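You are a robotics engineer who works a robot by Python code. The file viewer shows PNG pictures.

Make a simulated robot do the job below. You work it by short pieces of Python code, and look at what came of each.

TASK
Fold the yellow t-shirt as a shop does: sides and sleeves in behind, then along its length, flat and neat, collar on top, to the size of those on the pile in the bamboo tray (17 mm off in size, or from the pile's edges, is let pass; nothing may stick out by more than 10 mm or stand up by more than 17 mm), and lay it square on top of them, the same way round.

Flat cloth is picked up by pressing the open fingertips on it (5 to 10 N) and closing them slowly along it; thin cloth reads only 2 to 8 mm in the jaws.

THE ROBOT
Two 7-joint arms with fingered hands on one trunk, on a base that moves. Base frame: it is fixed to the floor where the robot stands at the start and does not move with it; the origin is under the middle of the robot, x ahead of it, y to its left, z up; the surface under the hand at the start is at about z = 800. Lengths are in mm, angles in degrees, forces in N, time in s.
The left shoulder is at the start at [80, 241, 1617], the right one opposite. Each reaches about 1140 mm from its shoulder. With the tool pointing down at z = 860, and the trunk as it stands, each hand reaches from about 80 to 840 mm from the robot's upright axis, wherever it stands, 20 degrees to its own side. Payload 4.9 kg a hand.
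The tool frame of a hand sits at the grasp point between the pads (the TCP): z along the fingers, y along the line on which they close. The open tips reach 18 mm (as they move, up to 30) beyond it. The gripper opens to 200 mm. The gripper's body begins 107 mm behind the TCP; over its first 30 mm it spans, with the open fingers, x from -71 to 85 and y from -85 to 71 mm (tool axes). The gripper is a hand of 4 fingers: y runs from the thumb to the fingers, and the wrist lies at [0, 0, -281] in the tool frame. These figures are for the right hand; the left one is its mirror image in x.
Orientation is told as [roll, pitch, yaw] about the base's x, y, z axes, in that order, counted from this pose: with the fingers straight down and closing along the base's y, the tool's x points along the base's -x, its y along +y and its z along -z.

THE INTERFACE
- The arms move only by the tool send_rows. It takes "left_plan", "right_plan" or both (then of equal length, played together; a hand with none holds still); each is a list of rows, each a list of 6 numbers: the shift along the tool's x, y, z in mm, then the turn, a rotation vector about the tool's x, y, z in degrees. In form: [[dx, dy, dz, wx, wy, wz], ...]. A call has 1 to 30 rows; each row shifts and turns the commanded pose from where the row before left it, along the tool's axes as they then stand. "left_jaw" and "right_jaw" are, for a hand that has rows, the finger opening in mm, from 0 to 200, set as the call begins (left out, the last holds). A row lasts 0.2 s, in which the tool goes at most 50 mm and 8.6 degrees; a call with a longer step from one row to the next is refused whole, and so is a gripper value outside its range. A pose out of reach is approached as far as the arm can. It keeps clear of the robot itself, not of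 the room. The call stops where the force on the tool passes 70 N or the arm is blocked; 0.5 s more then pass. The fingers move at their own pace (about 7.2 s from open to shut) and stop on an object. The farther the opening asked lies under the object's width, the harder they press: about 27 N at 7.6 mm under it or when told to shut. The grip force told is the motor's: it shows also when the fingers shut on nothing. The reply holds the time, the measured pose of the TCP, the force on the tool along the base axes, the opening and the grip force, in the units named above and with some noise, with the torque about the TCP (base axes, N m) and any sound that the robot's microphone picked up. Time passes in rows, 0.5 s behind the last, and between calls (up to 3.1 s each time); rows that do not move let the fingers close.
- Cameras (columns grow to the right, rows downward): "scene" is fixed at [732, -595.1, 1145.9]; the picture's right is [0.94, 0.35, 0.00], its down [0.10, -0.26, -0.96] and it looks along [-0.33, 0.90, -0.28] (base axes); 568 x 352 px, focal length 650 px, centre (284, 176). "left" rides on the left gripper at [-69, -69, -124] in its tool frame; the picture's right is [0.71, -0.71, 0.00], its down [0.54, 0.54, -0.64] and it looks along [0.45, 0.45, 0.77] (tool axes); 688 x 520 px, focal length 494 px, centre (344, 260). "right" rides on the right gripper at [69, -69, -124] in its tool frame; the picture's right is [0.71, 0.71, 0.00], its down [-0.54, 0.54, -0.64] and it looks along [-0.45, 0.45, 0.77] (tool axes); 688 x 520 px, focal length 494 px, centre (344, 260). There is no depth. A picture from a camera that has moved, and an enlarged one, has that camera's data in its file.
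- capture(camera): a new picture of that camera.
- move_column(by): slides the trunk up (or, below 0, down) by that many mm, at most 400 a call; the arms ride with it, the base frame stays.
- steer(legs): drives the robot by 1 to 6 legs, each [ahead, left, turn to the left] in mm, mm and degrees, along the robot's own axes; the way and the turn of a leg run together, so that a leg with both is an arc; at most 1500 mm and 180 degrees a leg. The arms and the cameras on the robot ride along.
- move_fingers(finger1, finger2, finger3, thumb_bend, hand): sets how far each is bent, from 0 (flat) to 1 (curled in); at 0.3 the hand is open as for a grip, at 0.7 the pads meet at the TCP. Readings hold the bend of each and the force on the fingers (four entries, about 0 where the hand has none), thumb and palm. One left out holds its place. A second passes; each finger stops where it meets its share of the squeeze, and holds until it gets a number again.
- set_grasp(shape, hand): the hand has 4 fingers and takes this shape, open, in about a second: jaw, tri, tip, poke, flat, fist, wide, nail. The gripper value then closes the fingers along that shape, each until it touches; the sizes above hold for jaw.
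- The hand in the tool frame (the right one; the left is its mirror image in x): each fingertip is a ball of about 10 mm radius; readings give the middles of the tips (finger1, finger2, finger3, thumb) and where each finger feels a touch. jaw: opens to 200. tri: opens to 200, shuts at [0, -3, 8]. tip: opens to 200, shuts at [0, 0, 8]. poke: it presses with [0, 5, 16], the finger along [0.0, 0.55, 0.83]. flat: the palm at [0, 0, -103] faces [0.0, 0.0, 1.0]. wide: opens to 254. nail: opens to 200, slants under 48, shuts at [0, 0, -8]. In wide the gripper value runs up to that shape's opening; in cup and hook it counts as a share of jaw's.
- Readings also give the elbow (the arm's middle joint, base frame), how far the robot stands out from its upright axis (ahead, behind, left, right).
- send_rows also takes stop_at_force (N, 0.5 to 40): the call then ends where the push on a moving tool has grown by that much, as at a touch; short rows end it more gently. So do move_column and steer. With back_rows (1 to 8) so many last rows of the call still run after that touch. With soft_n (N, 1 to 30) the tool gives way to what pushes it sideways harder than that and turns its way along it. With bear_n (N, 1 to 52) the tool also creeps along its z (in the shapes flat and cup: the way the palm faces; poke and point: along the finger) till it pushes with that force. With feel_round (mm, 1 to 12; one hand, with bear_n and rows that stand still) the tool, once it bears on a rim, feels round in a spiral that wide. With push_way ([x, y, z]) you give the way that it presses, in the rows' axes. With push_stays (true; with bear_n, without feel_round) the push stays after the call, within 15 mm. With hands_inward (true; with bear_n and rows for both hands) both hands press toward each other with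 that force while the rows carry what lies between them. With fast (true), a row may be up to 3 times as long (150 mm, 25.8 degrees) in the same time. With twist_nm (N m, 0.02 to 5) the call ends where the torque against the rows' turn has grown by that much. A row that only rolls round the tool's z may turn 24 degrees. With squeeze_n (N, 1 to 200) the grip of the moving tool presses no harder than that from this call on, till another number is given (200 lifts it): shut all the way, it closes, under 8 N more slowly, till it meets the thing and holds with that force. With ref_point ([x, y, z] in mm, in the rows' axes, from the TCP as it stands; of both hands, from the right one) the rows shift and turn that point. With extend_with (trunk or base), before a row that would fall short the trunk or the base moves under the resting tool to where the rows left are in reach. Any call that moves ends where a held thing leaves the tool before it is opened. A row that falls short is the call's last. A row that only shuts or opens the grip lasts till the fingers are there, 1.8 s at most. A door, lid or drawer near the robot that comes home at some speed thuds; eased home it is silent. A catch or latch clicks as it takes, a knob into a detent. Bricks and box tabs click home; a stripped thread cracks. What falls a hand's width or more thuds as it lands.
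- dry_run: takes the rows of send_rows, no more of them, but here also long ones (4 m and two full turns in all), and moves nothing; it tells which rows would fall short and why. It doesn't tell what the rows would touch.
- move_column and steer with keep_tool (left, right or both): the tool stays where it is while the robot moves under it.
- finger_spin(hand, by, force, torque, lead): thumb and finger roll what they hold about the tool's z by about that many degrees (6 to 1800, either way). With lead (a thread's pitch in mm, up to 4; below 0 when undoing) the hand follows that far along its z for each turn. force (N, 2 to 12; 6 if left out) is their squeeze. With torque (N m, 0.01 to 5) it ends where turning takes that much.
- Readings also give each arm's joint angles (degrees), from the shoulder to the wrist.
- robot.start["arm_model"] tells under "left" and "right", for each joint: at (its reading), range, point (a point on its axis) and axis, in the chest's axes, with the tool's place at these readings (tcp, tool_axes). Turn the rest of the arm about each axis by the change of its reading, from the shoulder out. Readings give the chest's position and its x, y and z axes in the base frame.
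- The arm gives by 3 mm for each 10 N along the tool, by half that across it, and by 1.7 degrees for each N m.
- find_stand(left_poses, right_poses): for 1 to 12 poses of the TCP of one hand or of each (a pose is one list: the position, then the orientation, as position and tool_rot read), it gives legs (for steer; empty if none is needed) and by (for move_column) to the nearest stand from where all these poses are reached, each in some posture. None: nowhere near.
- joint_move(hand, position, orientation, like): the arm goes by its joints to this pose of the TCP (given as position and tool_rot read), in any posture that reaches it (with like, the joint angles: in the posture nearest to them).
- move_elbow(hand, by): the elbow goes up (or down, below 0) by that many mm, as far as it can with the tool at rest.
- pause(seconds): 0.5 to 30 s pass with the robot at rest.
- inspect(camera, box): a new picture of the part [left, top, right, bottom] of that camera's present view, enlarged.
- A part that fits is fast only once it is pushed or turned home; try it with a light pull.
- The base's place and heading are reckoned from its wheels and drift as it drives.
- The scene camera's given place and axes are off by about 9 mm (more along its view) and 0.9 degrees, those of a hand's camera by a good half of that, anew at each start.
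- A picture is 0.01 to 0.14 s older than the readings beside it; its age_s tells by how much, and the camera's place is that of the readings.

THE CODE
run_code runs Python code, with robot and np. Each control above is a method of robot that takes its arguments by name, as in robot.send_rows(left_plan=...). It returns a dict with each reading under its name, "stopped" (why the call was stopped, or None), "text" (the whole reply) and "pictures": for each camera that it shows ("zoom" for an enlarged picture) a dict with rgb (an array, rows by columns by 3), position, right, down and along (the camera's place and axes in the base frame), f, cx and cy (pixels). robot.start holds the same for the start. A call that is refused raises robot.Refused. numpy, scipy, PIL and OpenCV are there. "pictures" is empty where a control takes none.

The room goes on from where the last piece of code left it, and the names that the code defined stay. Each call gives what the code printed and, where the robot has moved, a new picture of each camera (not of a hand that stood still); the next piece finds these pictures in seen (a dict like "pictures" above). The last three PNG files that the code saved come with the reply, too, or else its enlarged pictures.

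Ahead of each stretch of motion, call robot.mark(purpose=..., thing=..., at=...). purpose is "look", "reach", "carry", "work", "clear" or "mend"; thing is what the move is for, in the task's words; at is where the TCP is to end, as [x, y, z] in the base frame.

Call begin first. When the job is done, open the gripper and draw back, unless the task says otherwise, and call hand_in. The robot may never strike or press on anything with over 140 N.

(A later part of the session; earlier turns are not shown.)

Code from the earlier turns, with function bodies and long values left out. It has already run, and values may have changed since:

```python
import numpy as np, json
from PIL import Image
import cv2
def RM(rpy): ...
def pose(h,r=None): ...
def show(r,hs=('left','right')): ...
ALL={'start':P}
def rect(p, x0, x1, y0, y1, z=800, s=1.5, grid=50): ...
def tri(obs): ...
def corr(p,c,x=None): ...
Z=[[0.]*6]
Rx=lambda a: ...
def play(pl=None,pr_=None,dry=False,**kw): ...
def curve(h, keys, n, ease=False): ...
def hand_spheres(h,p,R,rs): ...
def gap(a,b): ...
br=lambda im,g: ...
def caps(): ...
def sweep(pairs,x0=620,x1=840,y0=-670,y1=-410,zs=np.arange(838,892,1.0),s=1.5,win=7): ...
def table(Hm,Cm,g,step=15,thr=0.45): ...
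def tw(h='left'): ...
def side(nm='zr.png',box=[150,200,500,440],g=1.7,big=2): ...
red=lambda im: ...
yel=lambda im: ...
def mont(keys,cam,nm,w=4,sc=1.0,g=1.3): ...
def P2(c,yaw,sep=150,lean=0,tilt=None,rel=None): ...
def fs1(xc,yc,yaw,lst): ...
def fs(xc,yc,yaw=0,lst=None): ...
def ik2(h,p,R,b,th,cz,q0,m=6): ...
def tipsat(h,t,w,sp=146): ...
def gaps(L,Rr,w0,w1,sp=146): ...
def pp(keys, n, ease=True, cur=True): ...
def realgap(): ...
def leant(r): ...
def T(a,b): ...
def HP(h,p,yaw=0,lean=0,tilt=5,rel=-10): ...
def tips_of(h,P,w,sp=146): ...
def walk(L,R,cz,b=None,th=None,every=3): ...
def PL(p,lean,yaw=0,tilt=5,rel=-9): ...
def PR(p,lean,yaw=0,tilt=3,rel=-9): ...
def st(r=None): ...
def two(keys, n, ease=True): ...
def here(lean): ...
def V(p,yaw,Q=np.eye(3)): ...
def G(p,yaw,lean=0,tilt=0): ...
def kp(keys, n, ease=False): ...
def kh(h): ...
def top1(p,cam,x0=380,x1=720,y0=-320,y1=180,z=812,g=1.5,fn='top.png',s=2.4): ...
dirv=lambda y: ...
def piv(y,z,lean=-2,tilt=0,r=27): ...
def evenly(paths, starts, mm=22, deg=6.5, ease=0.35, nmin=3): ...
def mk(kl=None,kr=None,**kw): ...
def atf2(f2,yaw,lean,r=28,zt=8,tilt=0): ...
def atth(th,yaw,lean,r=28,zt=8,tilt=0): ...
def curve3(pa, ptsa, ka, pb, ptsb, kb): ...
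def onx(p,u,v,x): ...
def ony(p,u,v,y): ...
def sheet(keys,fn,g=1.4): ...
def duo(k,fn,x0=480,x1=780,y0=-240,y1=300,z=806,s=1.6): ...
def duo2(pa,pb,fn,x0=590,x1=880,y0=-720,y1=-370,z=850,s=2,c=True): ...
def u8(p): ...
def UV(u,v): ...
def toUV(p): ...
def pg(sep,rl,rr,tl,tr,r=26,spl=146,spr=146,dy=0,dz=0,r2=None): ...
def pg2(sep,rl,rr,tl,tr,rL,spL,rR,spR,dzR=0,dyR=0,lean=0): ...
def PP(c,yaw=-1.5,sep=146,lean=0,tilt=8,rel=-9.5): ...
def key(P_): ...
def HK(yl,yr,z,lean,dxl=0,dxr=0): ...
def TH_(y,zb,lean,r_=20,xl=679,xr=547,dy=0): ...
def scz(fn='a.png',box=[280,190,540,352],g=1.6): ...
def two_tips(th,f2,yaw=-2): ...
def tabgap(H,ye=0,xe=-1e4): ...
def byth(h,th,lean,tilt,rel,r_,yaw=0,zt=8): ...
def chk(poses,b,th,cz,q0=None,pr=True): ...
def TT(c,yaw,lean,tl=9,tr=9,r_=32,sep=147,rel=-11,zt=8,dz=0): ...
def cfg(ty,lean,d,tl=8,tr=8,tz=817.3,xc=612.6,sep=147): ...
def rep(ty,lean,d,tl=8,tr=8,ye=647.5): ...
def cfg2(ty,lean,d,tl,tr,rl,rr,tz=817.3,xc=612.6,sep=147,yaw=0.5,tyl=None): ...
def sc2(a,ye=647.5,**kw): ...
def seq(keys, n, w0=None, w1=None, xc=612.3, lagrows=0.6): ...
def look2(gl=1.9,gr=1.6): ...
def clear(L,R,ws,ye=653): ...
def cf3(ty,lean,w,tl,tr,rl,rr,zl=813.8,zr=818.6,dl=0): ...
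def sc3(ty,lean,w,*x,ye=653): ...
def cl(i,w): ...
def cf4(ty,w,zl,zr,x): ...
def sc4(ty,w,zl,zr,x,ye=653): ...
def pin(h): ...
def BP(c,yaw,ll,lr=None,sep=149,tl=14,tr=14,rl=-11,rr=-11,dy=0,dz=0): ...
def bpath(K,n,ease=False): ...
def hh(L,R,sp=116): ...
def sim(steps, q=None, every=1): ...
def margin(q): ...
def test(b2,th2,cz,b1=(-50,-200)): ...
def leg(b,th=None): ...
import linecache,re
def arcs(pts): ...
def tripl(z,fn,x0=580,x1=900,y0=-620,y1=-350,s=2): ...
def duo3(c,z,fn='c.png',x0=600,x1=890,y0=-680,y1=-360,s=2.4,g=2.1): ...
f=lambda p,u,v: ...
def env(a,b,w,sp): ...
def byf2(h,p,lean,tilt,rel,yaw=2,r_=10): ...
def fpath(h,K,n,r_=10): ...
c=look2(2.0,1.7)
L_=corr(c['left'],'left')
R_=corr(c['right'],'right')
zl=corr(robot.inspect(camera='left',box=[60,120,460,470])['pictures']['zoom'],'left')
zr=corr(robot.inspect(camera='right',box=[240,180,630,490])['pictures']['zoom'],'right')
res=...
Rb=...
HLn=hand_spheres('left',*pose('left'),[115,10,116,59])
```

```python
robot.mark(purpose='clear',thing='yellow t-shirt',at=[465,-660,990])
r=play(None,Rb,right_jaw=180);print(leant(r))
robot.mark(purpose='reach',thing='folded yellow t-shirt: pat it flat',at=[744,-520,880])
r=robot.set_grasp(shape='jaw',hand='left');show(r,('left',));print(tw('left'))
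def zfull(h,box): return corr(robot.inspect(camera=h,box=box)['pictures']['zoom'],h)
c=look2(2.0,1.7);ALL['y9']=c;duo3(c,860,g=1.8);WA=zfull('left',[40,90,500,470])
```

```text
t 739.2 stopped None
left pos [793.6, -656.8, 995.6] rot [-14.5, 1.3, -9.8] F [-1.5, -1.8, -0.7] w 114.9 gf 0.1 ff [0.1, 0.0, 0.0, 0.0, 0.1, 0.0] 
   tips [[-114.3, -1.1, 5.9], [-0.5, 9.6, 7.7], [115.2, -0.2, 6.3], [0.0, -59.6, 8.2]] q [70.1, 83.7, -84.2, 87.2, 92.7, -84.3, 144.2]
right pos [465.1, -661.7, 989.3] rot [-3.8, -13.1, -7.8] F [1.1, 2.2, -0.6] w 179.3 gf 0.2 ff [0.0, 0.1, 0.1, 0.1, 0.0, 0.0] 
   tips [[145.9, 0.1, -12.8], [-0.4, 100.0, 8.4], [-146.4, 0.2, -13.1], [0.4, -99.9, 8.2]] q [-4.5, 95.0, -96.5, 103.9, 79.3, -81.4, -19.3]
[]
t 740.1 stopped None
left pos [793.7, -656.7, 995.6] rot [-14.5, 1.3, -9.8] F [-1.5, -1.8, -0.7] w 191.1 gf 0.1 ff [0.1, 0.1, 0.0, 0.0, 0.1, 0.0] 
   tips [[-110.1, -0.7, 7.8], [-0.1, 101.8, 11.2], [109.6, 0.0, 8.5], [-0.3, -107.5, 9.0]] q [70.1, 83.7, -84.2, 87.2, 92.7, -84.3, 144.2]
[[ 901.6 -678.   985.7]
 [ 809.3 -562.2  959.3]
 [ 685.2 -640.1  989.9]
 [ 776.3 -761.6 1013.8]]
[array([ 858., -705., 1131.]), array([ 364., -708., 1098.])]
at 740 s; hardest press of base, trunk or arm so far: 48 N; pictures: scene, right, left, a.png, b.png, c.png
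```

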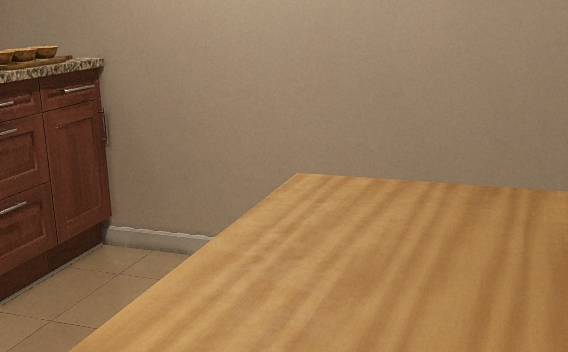

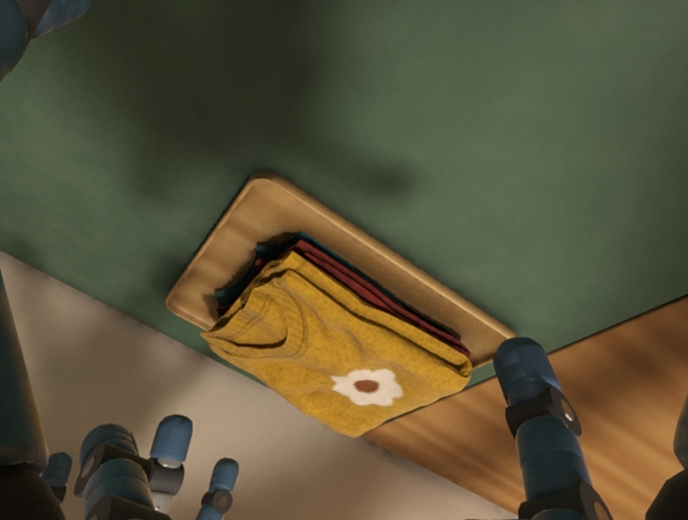

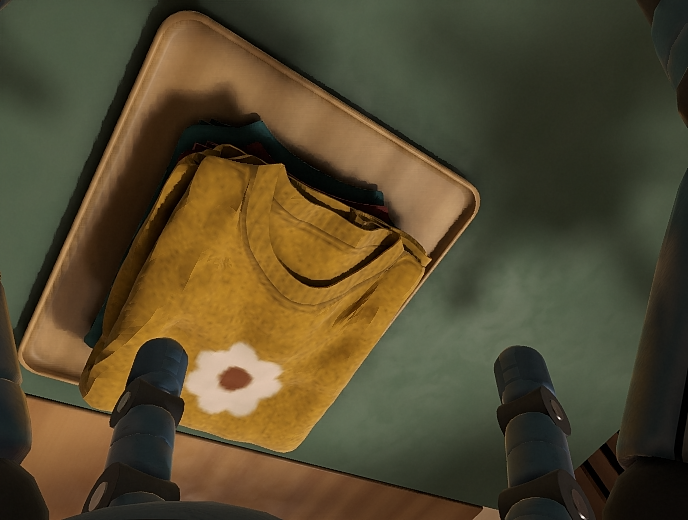

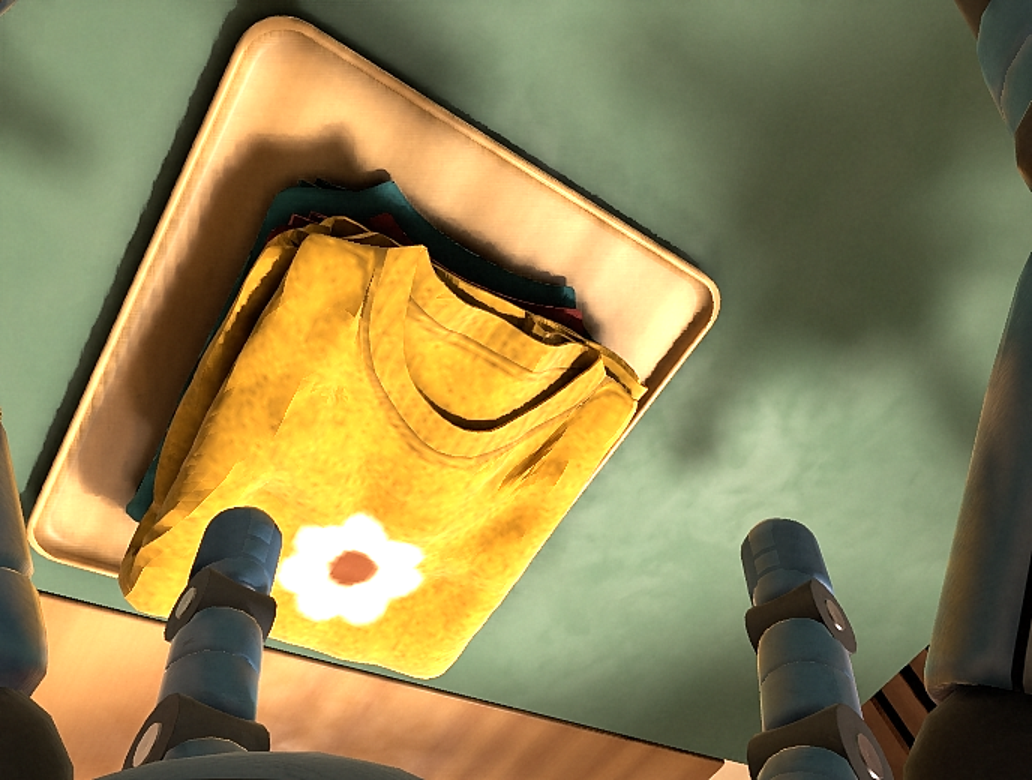

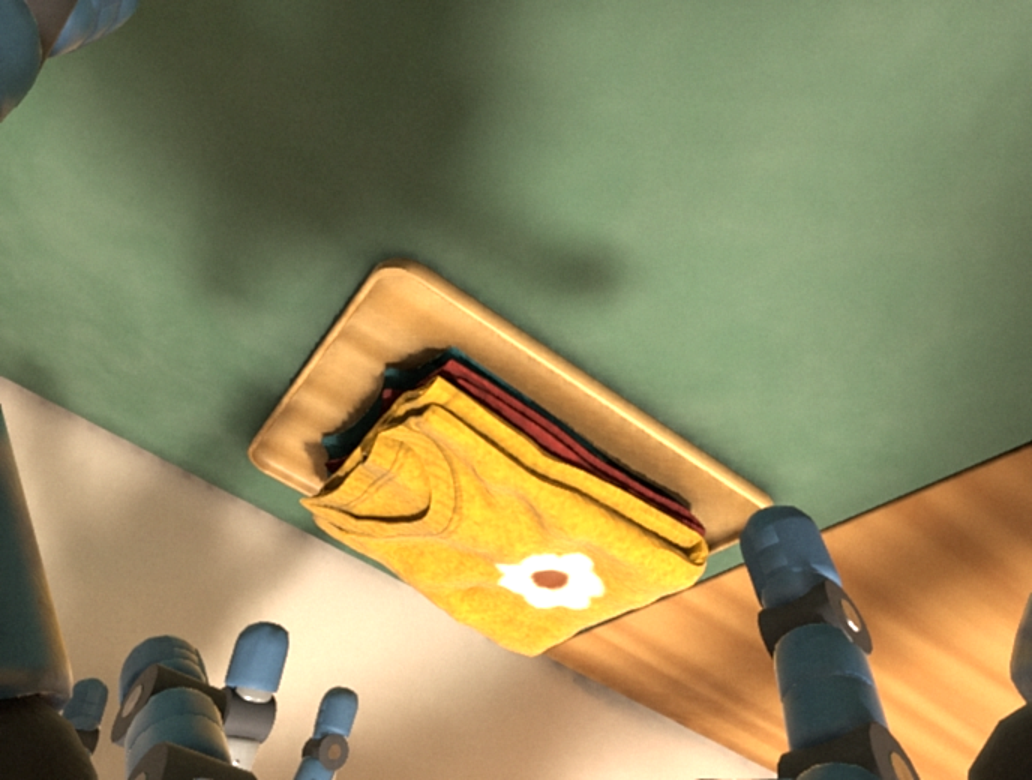

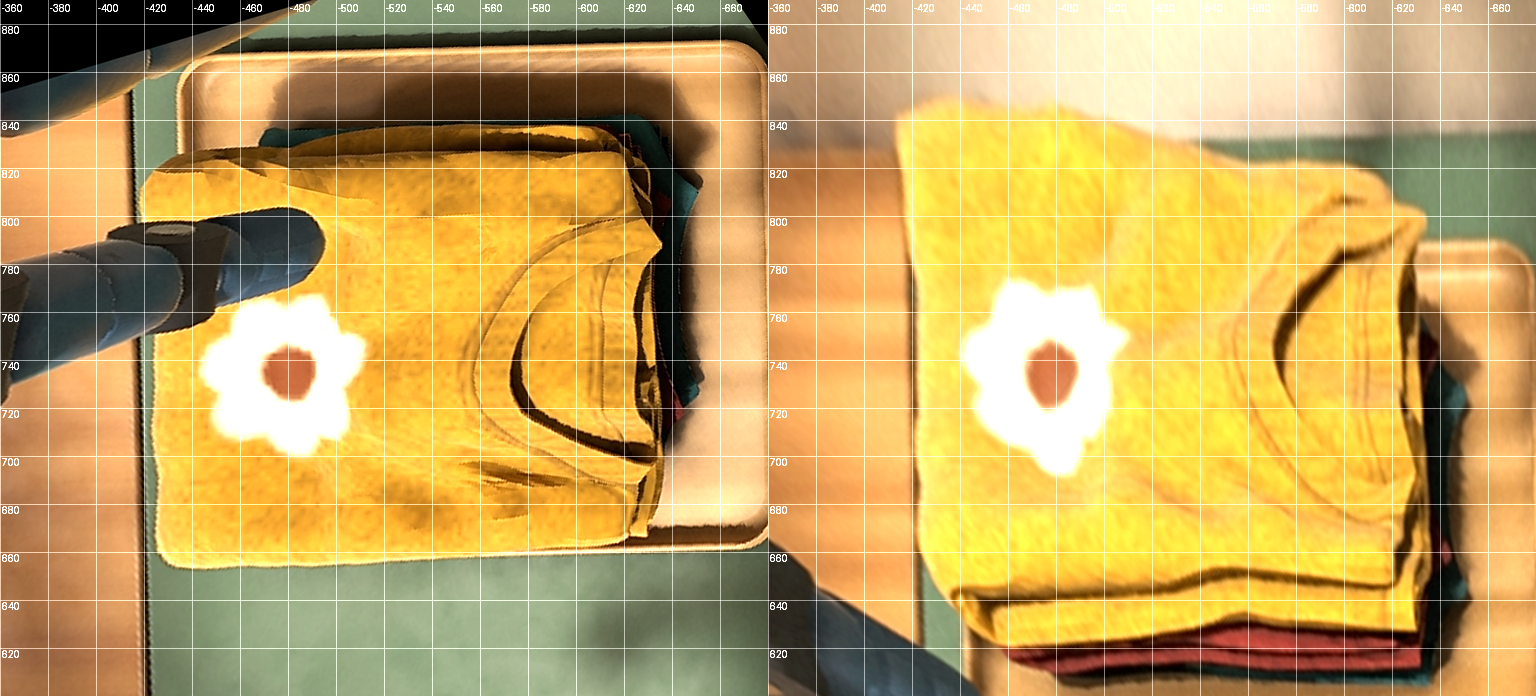

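```python
Lc=curve('left',[(np.array([752,-575,1000.]),Rx(-20)@RM([0,0,-41]))],9,True)
HRn=hand_spheres('right',*pose('right'),[146,100]*2);print([round(float(gap(hand_spheres('left',*l,[110]*4),HRn))) for l in Lc])
r=play(Lc,None);print(leant(r))
WB=zfull('left',[110,0,580,470]);ALL['wa4']=WA;ALL['wb4']=WB
def hmap(pairs,fn='c.png',step=15,thr=.45):
    Hm,Cm,g=sweep(pairs,x0=640,x1=850,y0=-655,y1=-400,zs=np.arange(832,888,1.0));table(Hm,Cm,g,step=step,thr=thr)
    v=Hm[Cm>.6];print('pct 5/25/50/75/95/99',np.percentile(v,[5,25,50,75,95,99]))
    im=cv2.applyColorMap(np.clip((Hm-835)/45*255,0,255).astype('u1'),cv2.COLORMAP_JET)[...,::-1].copy();im[Cm<thr]=0
    Image.fromarray(im).resize((im.shape[1]*2,im.shape[0]*2),Image.NEAREST).save(fn);return Hm,Cm,g
H4=hmap([(WA,WB)])
br(rect(WB,620,870,-670,-390,z=860,s=3.2,grid=20),1.8).save('a.png')
```

```text
[77, 83, 93, 106, 94, 80, 69, 63, 59]
t 742.9 stopped None
left pos [751.6, -574.5, 999.5] rot [-15.3, -13.1, -39.0] F [-0.5, -2.9, -1.3] w 199.5 gf 0.1 ff [0.0, 0.0, 0.0, 0.0, 0.0, 0.0] 
   tips [[-110.1, -0.7, 7.8], [0.4, 109.9, 8.7], [109.6, 0.0, 8.5], [0.0, -110.6, 8.1]] q [86.0, 80.2, -83.5, 104.3, 90.2, -80.3, 113.6]
right pos [465.3, -661.7, 989.3] rot [-3.8, -13.1, -7.8] F [0.8, 2.1, -0.5] w 179.3 gf 0.0 ff [0.0, 0.0, 0.1, 0.0, 0.0, 0.1] 
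   tips [[145.9, 0.1, -12.8], [-0.4, 100.0, 8.4], [-146.4, 0.2, -13.1], [0.4, -99.9, 8.2]] q [-4.4, 94.9, -96.5, 103.8, 79.3, -81.3, -19.5]
[]
     -415 -430 -445 -460 -475 -490 -505 -520 -535 -550 -565 -580 -595 -610 -625 -640
 840    .    .    .    .    .    .    .    .    .    .    .    .    .    .    .    .
 825    .    .    .    .    .    .    .  868  855    .    .    .    .    .    .    .
 810    .    .  875  876  875  875  874  873  871  867  865  864  862  861    .    .
 795    .    .    .    .    .    .  869  869  871  869  866  866  865  863  862    .
 780    .    .    .    .    .    .  864    .  869  864  862  863  865  863  863    .
 765    .    .    .    .    .  861  866    .  863  862  864  879  856  861    .    .
 750    .    .  863  862  861  861    .  864  862  865  869  860  855  856    .    .
 735    .  860  865  863    .  849  866  868  867  868  869  858  857  857    .    .
 720    .  862  863  862  857  859  865  868  868  867  866    .  857  859    .    .
 705    .    .  864    .  857  861  862  865  863  856  858  855    .    .    .    .
 690    .    .  864  862  859  859  863  863  858  856  850  852  852  851    .    .
 675    .    .  867  865  864  864  867  866  864  861  862  859  851  853    .    .
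 660    .    .    .    .    .    .    .    .    .  859    .    .  853    .    .    .
 645    .    .    .    .    .    .    .    .    .    .    .    .    .    .    .    .
pct 5/25/50/75/95/99 [853. 860. 863. 866. 874. 876.]
at 743 s; hardest press of base, trunk or arm so far: 48 N; pictures: scene, left, c.png, a.png
```

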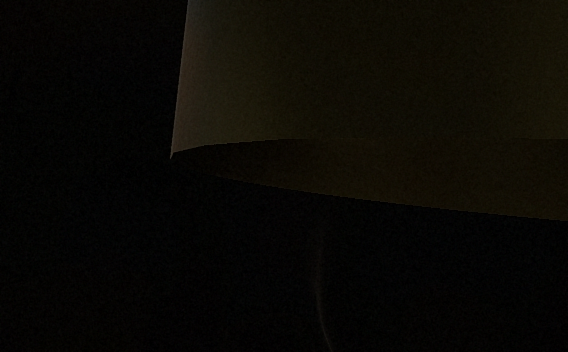

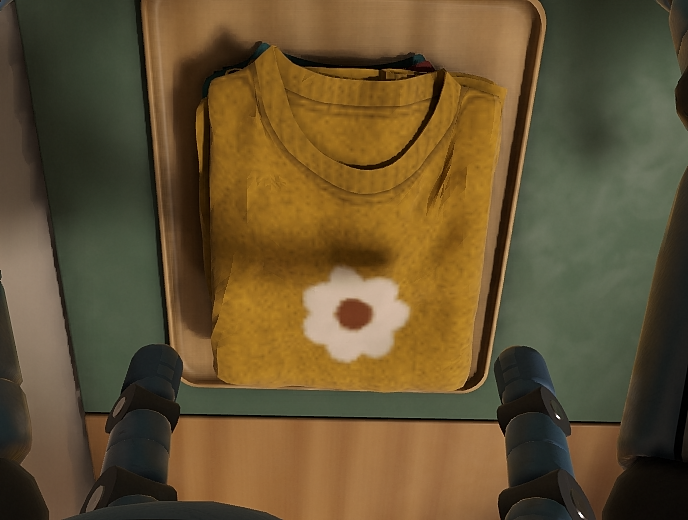

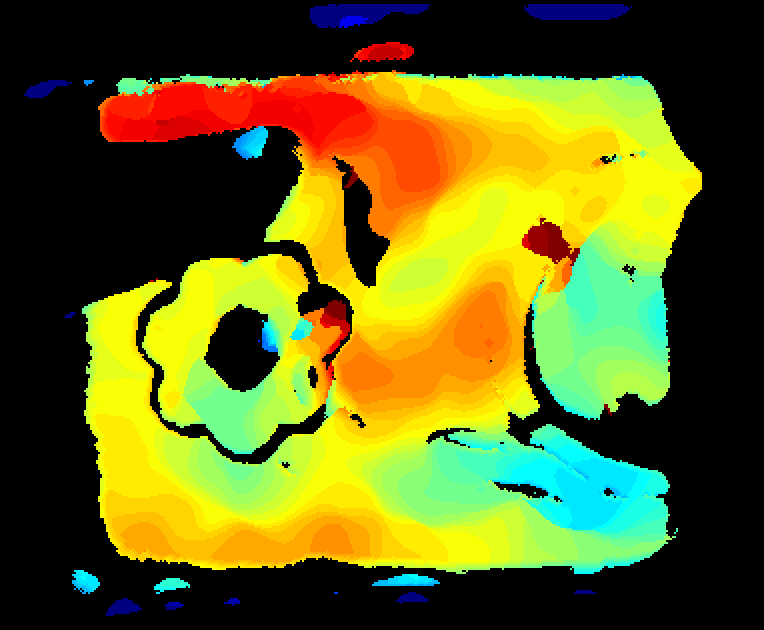

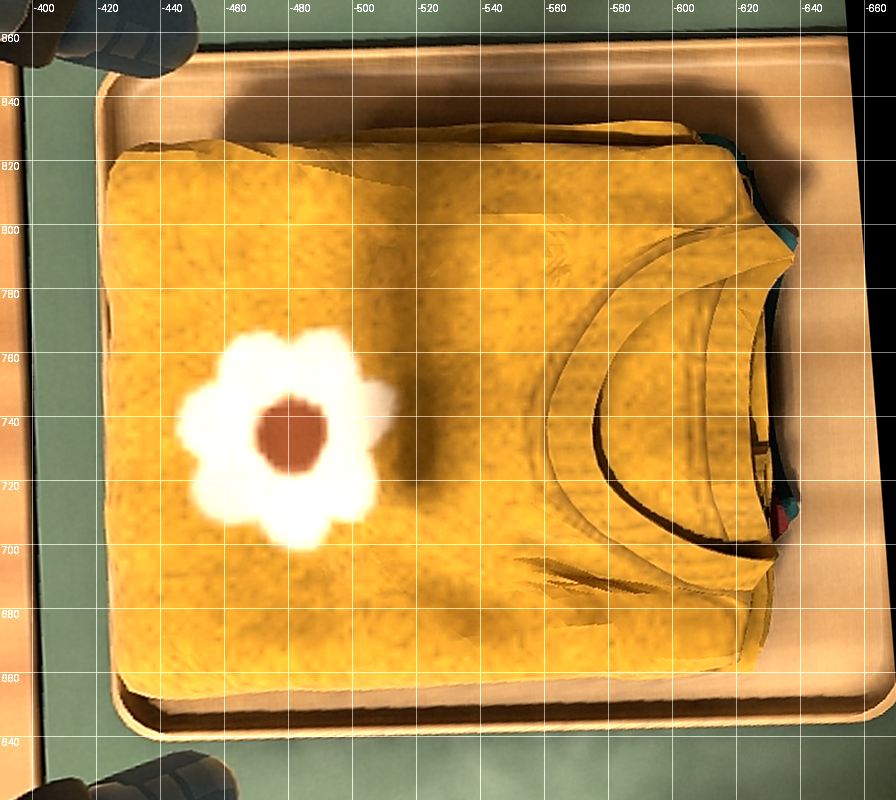

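```python
robot.mark(purpose='work',thing='folded yellow t-shirt: pat it flat',at=[742,-507,858])
RP=RM([0,0,-43])
Ld=curve('left',[(np.array([745,-522,940.]),Rx(-6)@RM([0,0,-43])),(np.array([742,-507,897.]),RP)],11,True)+[(np.array([742,-507,z]),RP) for z in (888.,880.,873.,868.)]
print([round(float(gap(hand_spheres('left',*l,[100]*4),HRn))) for l in Ld])
r=play(Ld,None,left_jaw=160);print(tw('left'),leant(r))
r=robot.send_rows(left_plan=Z*8,bear_n=10);show(r,('left',));print(tw('left'))
ZR=side('b.png',box=[160,190,520,470])
```

```text
[67, 72, 80, 91, 103, 110, 117, 122, 124, 123, 123, 124, 125, 127, 128]
t 746.3 stopped None
left pos [741.9, -507.6, 867.6] rot [0.1, -0.1, -43.1] F [-1.9, -0.6, 0.9] w 159.0 gf 0.0 ff [0.0, 0.1, 0.1, 0.1, 0.0, 0.0] 
   tips [[-89.3, -0.8, 8.4], [0.0, 89.6, 8.0], [88.4, 0.2, 9.0], [-0.8, -89.4, 8.0]] q [83.4, 80.4, -98.2, 102.1, 78.5, -83.9, 114.3]
right pos [465.3, -661.8, 989.4] rot [-3.8, -13.1, -7.8] F [0.7, 1.5, -0.5] w 179.3 gf 0.0 ff [0.0, 0.0, 0.0, 0.0, 0.1, 0.0] 
   tips [[145.9, 0.1, -12.8], [-0.4, 100.0, 8.4], [-146.4, 0.2, -13.1], [0.4, -99.9, 8.2]] q [-4.5, 94.9, -96.6, 103.8, 79.2, -81.3, -19.4]
[[ 806.6 -569.2  859.4]
 [ 803.1 -442.2  859.8]
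 [ 677.5 -447.1  858.4]
 [ 681.4 -573.4  859.4]] []
t 748.5 stopped None
left pos [742.6, -507.7, 857.2] rot [0.2, -0.2, -43.1] F [-1.7, -2.0, 6.3] w 158.8 gf 0.1 ff [0.0, 0.1, 0.1, 0.1, 0.0, 0.0] 
   tips [[-90.0, -0.6, 7.8], [-0.3, 89.1, 6.4], [90.0, 0.5, 8.1], [-0.1, -89.4, 8.2]] q [83.3, 79.5, -98.8, 101.5, 77.5, -83.4, 114.0]
[[ 807.9 -569.6  849.7]
 [ 803.7 -442.8  851.1]
 [ 677.3 -445.8  848.8]
 [ 681.6 -573.   848.7]]
at 749 s; hardest press of base, trunk or arm so far: 48 N; pictures: scene, left, b.png
```

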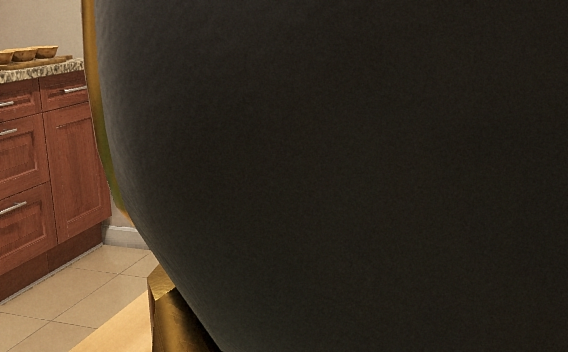

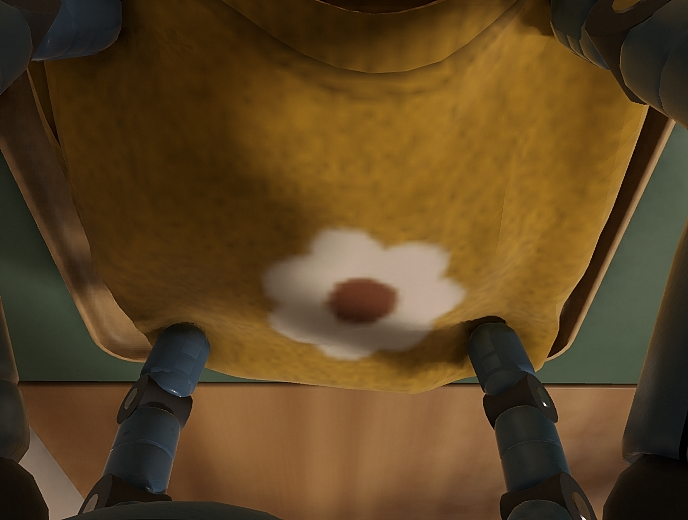

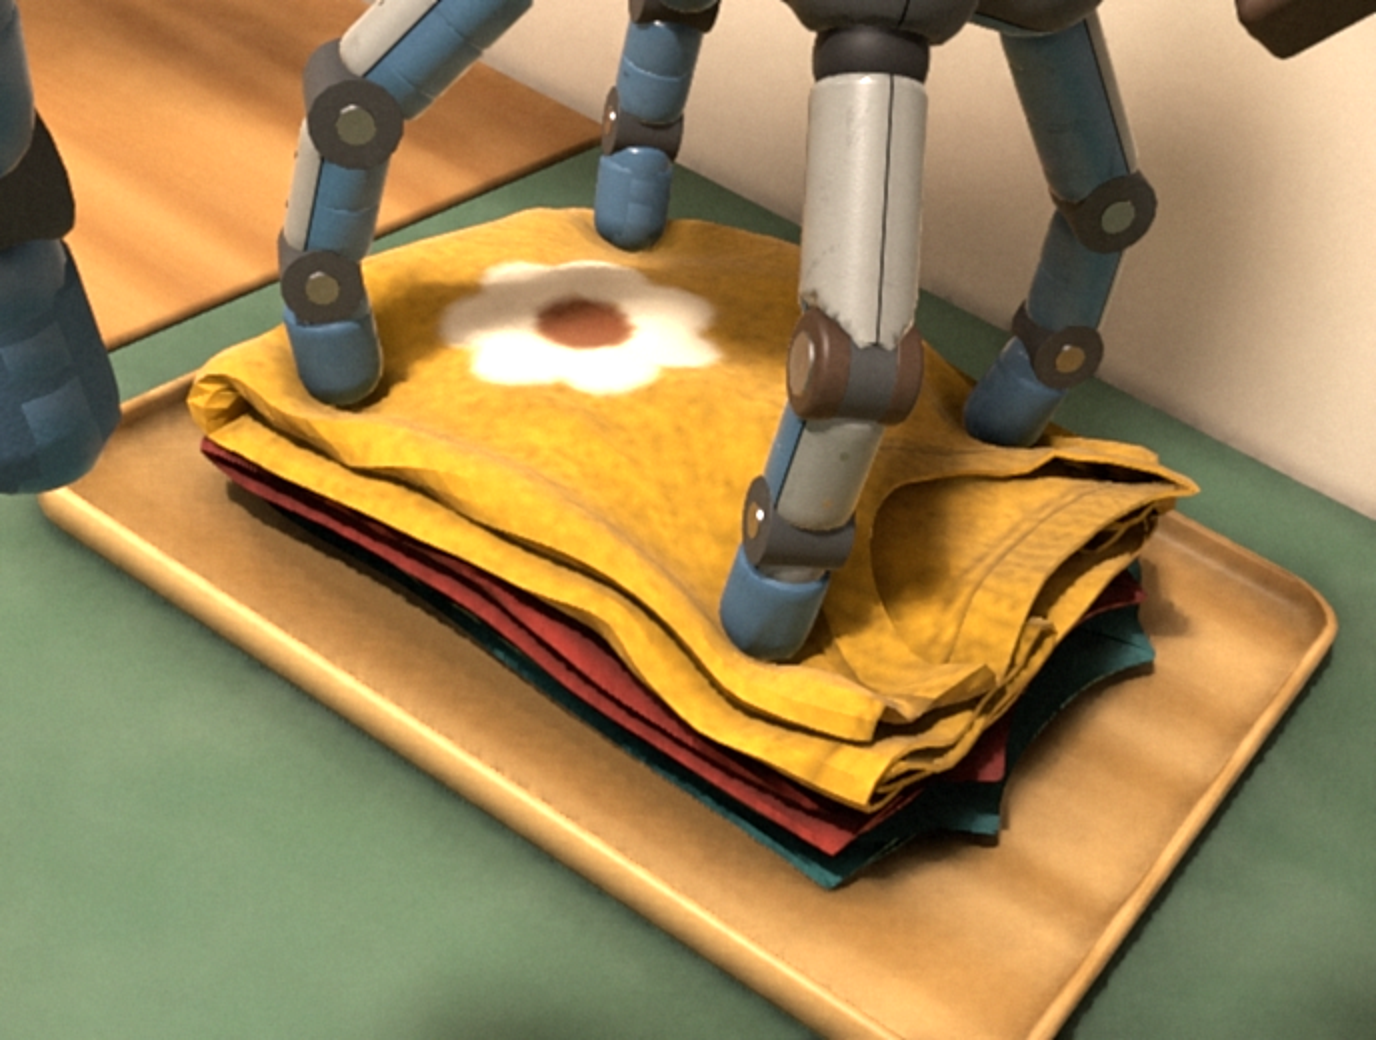

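```python
p,_=pose('left')
r=play([(p+[0,0,z],RP) for z in (10,24,36)],None)
RQ=RM([0,0,2])
Le=curve('left',[(np.array([742.5,-504,905.]),RM([0,0,-20])),(np.array([742.5,-501,897.]),RQ)],9,False)+[(np.array([742.5,-501,z]),RQ) for z in (888.,879.,872.,866.)]
print([round(float(gap(hand_spheres('left',*l,[90]*4),HRn))) for l in Le])
robot.mark(purpose='work',thing='folded yellow t-shirt: pat it flat',at=[742,-501,857])
r=play(Le,None,left_jaw=114);print(tw('left'),leant(r))
r=robot.send_rows(left_plan=Z*8,bear_n=11);show(r,('left',));print(tw('left'))
ZR=side('b.png',box=[160,190,520,470])
```

```text
t 751.4 stopped None
left pos [742.0, -507.8, 890.7] rot [-0.3, 0.1, -43.1] F [-0.1, -0.6, -0.6] w 160.4 gf 0.0 ff [0.1, 0.0, 0.0, 0.0, 0.0, 0.0] 
   tips [[-90.0, -0.6, 7.8], [0.2, 89.6, 8.0], [90.0, 0.5, 8.1], [-0.1, -89.4, 8.2]] q [83.5, 81.1, -96.0, 102.6, 80.1, -86.1, 114.2]
right pos [465.4, -661.8, 989.5] rot [-3.8, -13.1, -7.8] F [0.5, 1.5, -0.6] w 179.3 gf 0.0 ff [0.1, 0.1, 0.0, 0.0, 0.1, 0.1] 
   tips [[145.9, 0.1, -12.8], [-0.4, 100.0, 8.4], [-146.4, 0.2, -13.1], [0.4, -99.9, 8.2]] q [-4.5, 94.9, -96.6, 103.8, 79.2, -81.3, -19.4]
[132, 135, 136, 137, 141, 145, 146, 147, 147, 148, 149, 151, 152]
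t 754.3 stopped None
left pos [742.5, -500.9, 866.4] rot [0.1, 0.2, 1.8] F [0.9, -0.1, 1.8] w 113.2 gf 0.0 ff [0.0, 0.0, 0.1, 0.0, 0.1, 0.1] 
   tips [[-65.6, 0.0, 8.4], [0.3, 65.3, 8.4], [66.3, -1.1, 8.3], [-0.4, -66.3, 7.8]] q [84.3, 77.8, -96.1, 101.9, 76.7, -86.7, 157.8]
right pos [465.2, -661.8, 989.4] rot [-3.8, -13.1, -7.8] F [0.8, 1.6, -0.6] w 179.3 gf 0.0 ff [0.0, 0.1, 0.0, 0.0, 0.1, 0.0] 
   tips [[145.9, 0.1, -12.8], [-0.4, 100.0, 8.4], [-146.4, 0.2, -13.1], [0.4, -99.9, 8.2]] q [-4.5, 94.9, -96.6, 103.8, 79.2, -81.3, -19.4]
[[ 808.  -498.8  857.8]
 [ 740.1 -435.6  858.1]
 [ 676.2 -504.1  858.3]
 [ 745.  -567.1  858.5]] []
t 756.5 stopped None
left pos [743.1, -500.9, 855.7] rot [0.0, 0.1, 1.8] F [-0.5, -0.3, 6.0] w 113.8 gf 0.1 ff [0.0, 0.1, 0.0, 0.0, 0.0, 0.0] 
   tips [[-66.7, -0.2, 7.7], [0.1, 67.6, 9.0], [66.7, 0.0, 8.8], [0.0, -66.7, 7.8]] q [84.3, 76.8, -96.6, 101.4, 75.6, -86.1, 157.5]
[[ 809.8 -499.   847.9]
 [ 740.9 -433.3  846.7]
 [ 676.4 -503.   847. ]
 [ 745.2 -567.6  847.9]]
at 757 s; hardest press of base, trunk or arm so far: 48 N; pictures: scene, left, b.png
```

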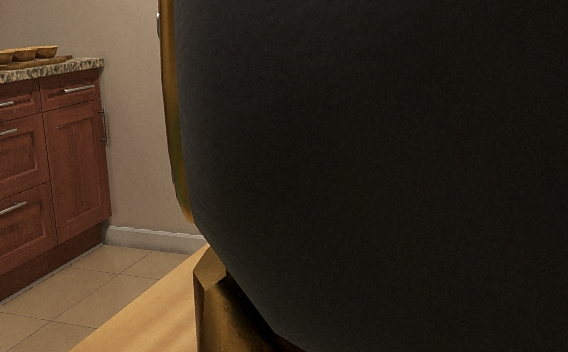

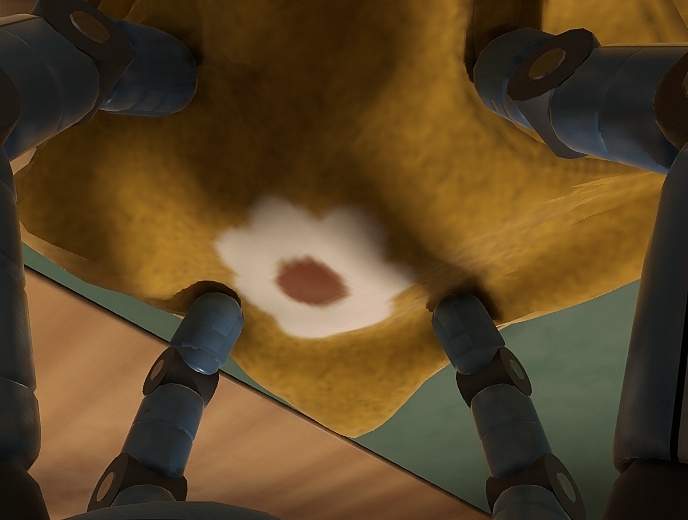

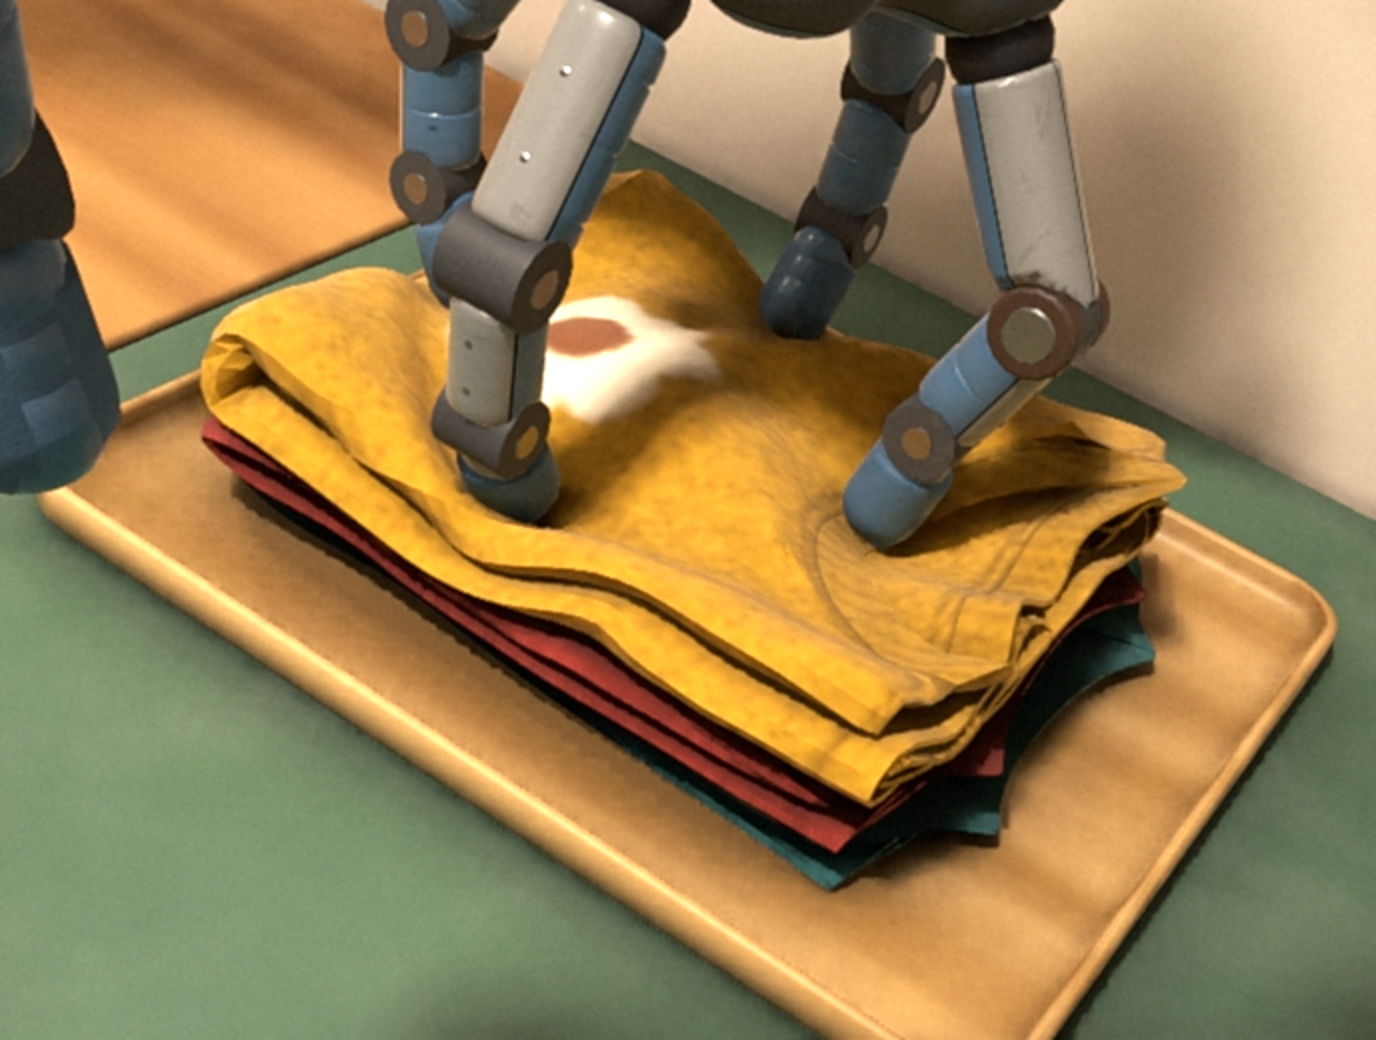

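```python
p,_=pose('left')
robot.mark(purpose='clear',thing='folded yellow t-shirt',at=[722,-590,1010])
r=play([(p+[0,0,z],RQ) for z in (10,24,38)],None)
Lf=curve('left',[(np.array([752,-520,935.]),Rx(-7)@RM([0,0,-8])),(np.array([768,-555,985.]),Rx(-20)@RM([0,0,-24]))],13,True)
r=play(Lf,None,left_jaw=200);print(leant(r))
c=caps();WA=zfull('left',[60,0,600,480]);print(WA['position'])
br(rect(WA,620,870,-670,-390,z=858,s=3.2,grid=20),1.8).save('a.png')
ZR=side('b.png',box=[160,190,520,470])
```

```text
t 758.2 stopped None
left pos [742.4, -501.8, 892.1] rot [-0.1, 0.1, 2.3] F [-1.2, -0.6, -0.3] w 114.0 gf 0.1 ff [0.0, 0.1, 0.1, 0.0, 0.0, 0.0] 
   tips [[-65.9, 0.2, 7.8], [0.5, 67.1, 7.9], [66.9, 0.0, 7.8], [0.0, -66.7, 7.8]] q [84.5, 78.5, -93.6, 103.0, 77.9, -88.9, 158.7]
right pos [465.2, -661.8, 989.5] rot [-3.8, -13.1, -7.8] F [0.9, 1.6, -0.6] w 179.3 gf 0.1 ff [0.0, 0.1, 0.1, 0.1, 0.0, 0.0] 
   tips [[145.9, 0.1, -12.8], [-0.4, 100.0, 8.4], [-146.4, 0.2, -13.1], [0.4, -99.9, 8.2]] q [-4.5, 94.9, -96.6, 103.8, 79.2, -81.3, -19.4]
t 761.6 stopped None
left pos [767.6, -554.7, 984.9] rot [-18.0, -8.1, -22.5] F [-0.6, -2.5, -0.9] w 199.9 gf 0.0 ff [0.1, 0.0, 0.0, 0.0, 0.0, 0.1] 
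   tips [[-110.0, -0.6, 8.0], [-0.3, 109.6, 7.4], [109.3, -0.5, 8.8], [0.2, -110.1, 8.6]] q [86.8, 77.2, -82.5, 101.9, 88.0, -82.2, 127.0]
right pos [465.2, -661.7, 989.4] rot [-3.8, -13.1, -7.8] F [0.3, 1.6, 0.1] w 179.3 gf 0.0 ff [0.0, 0.0, 0.1, 0.1, 0.0, 0.0] 
   tips [[145.9, 0.1, -12.8], [-0.4, 100.0, 8.4], [-146.4, 0.2, -13.1], [0.4, -99.9, 8.2]] q [-4.5, 94.8, -96.7, 103.8, 79.1, -81.2, -19.4]
[]
[ 800.89631549 -598.70798074 1132.48028701]
at 762 s; hardest press of base, trunk or arm so far: 48 N; pictures: scene, left, a.png, b.png
```

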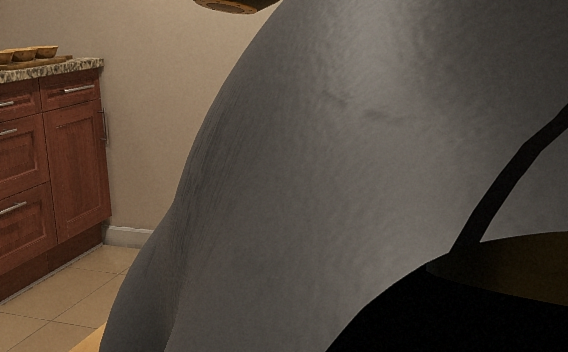

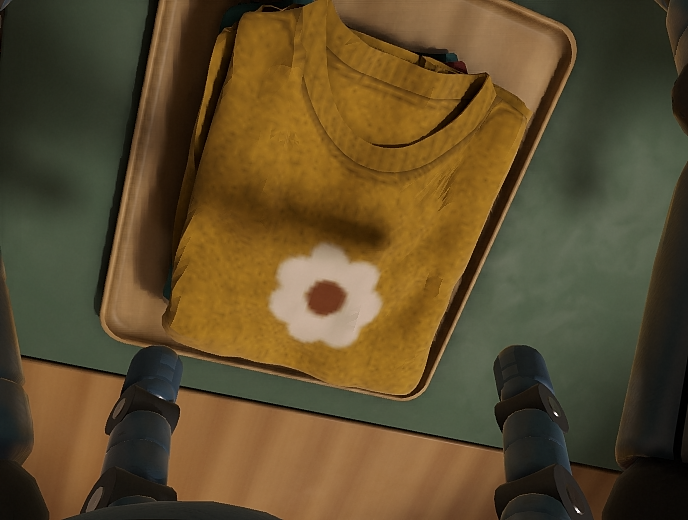

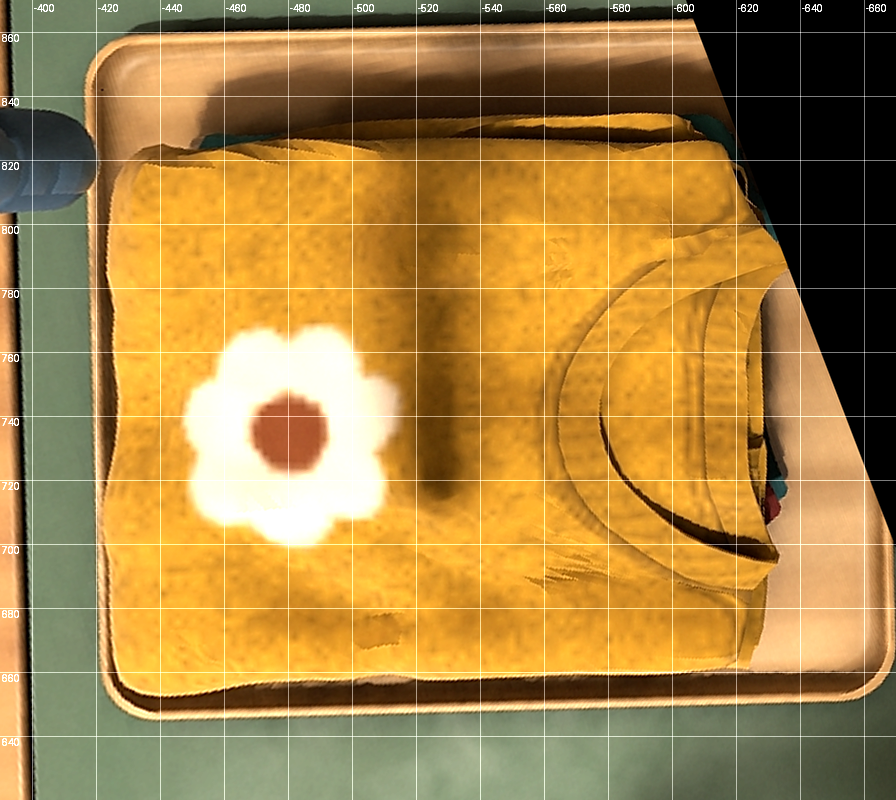

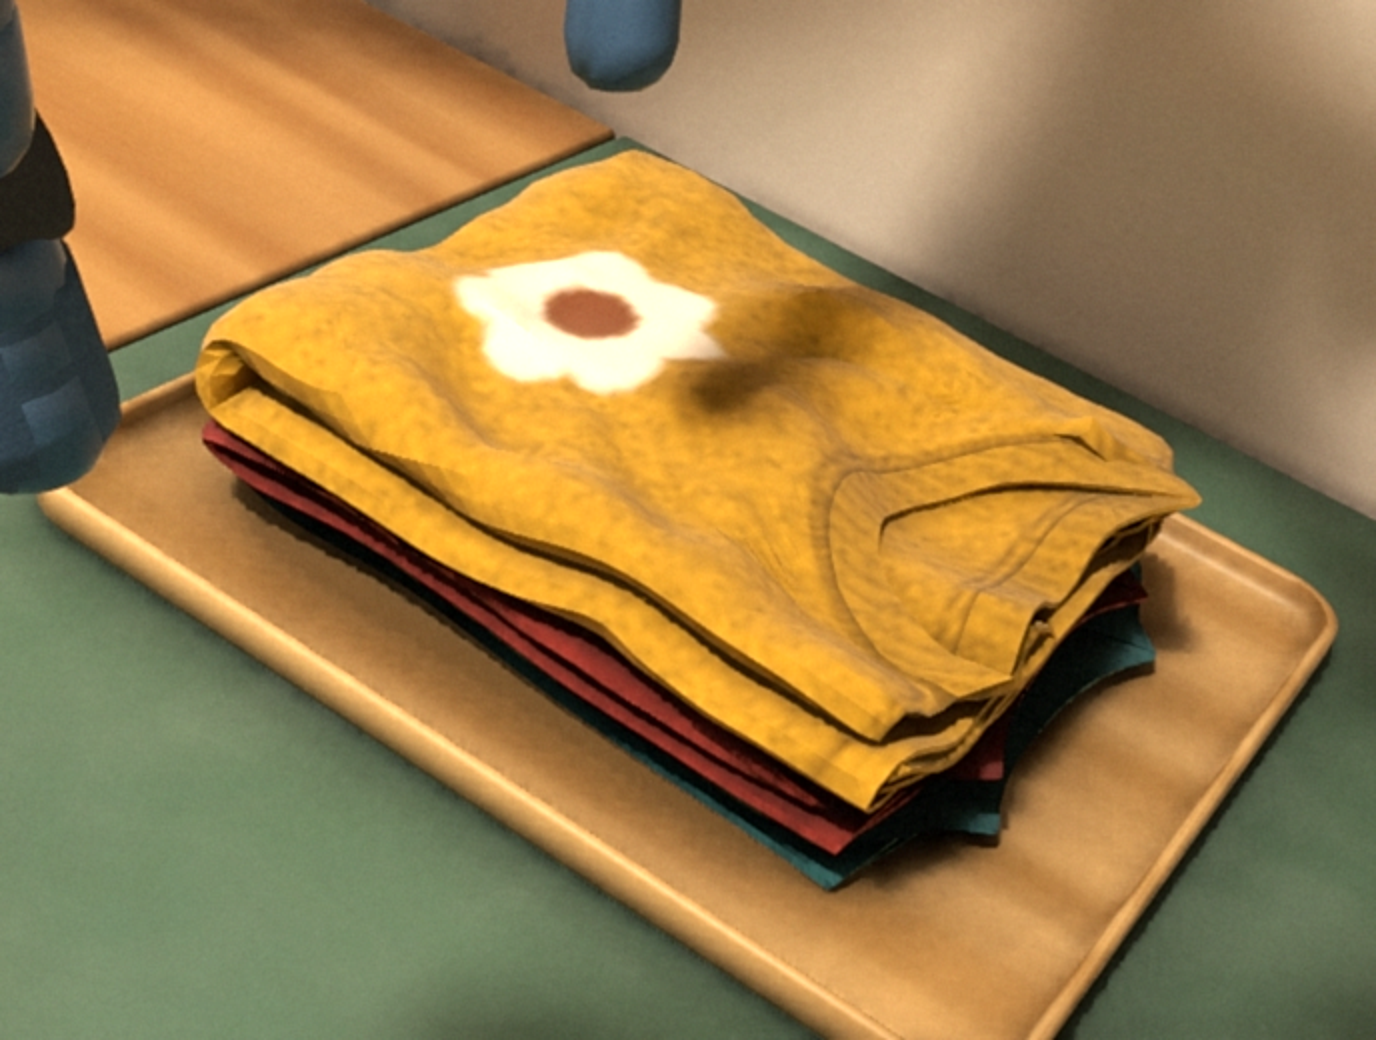

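```python
ZR=zfull('right',[190,220,490,450]);ALL['wa5']=WA;ALL['zr5']=ZR
H5=hmap([(WA,ZR)],thr=.35)
R9=corr(ALL['y9']['right'],'right');Rn=corr(c['right'],'right')
a=br(Image.fromarray(R9['rgb']),1.7).crop((190,220,490,450)).rotate(180).resize((900,690),Image.BICUBIC);b=br(Image.fromarray(Rn['rgb']),1.7).crop((190,220,490,450)).rotate(180).resize((900,690),Image.BICUBIC)
im=Image.new('RGB',(1800,690));im.paste(a,(0,0));im.paste(b,(900,0));im.save('a.png')
```

```text
-415 -430 -445 -460 -475 -490 -505 -520 -535 -550 -565 -580 -595 -610 -625 -640
 840    .    .    .    .    .    .  860    .    .    .    .    .    .    .    .    .
 825    .    .    .    .  851    .    .  849    .  850    .    .    .    .    .    .
 810    .    .  865    .    .    .    .  875    .    .    .    .  842  852    .    .
 795    .  855    .    .    .  867  839    .    .    .    .    .  865    .    .    .
 780    .    .  840    .    .  838  864  856  838    .    .  859    .  861    .    .
 765    .    .    .    .    .  835  864  860    .  859  853  838    .    .    .    .
 750    .  854    .    .  860  859  860  864  883    .  853  866    .  856    .    .
 735    .  855  869    .    .    .  866  865  868  859    .  849  853  856    .    .
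 720    .    .  834  859  859  861  860  870  864  854  851    .    .    .    .    .
 705    .  845  832  878  855    .  833  832    .  868  852  851  848    .    .    .
 690    .    .    .  872  849  882  844    .  887    .    .  849  849    .  872    .
 675    .    .    .  849  832  882  884    .  840  835  832    .  859  846    .    .
 660    .  853    .    .    .    .  837    .  855  855    .    .  854    .    .    .
 645    .    .    .    .    .    .    .    .    .    .    .    .    .    .    .    .
pct 5/25/50/75/95/99 [837. 852. 860. 866. 882. 883.]
at 762 s; hardest press of base, trunk or arm so far: 48 N; pictures: c.png, a.png
```

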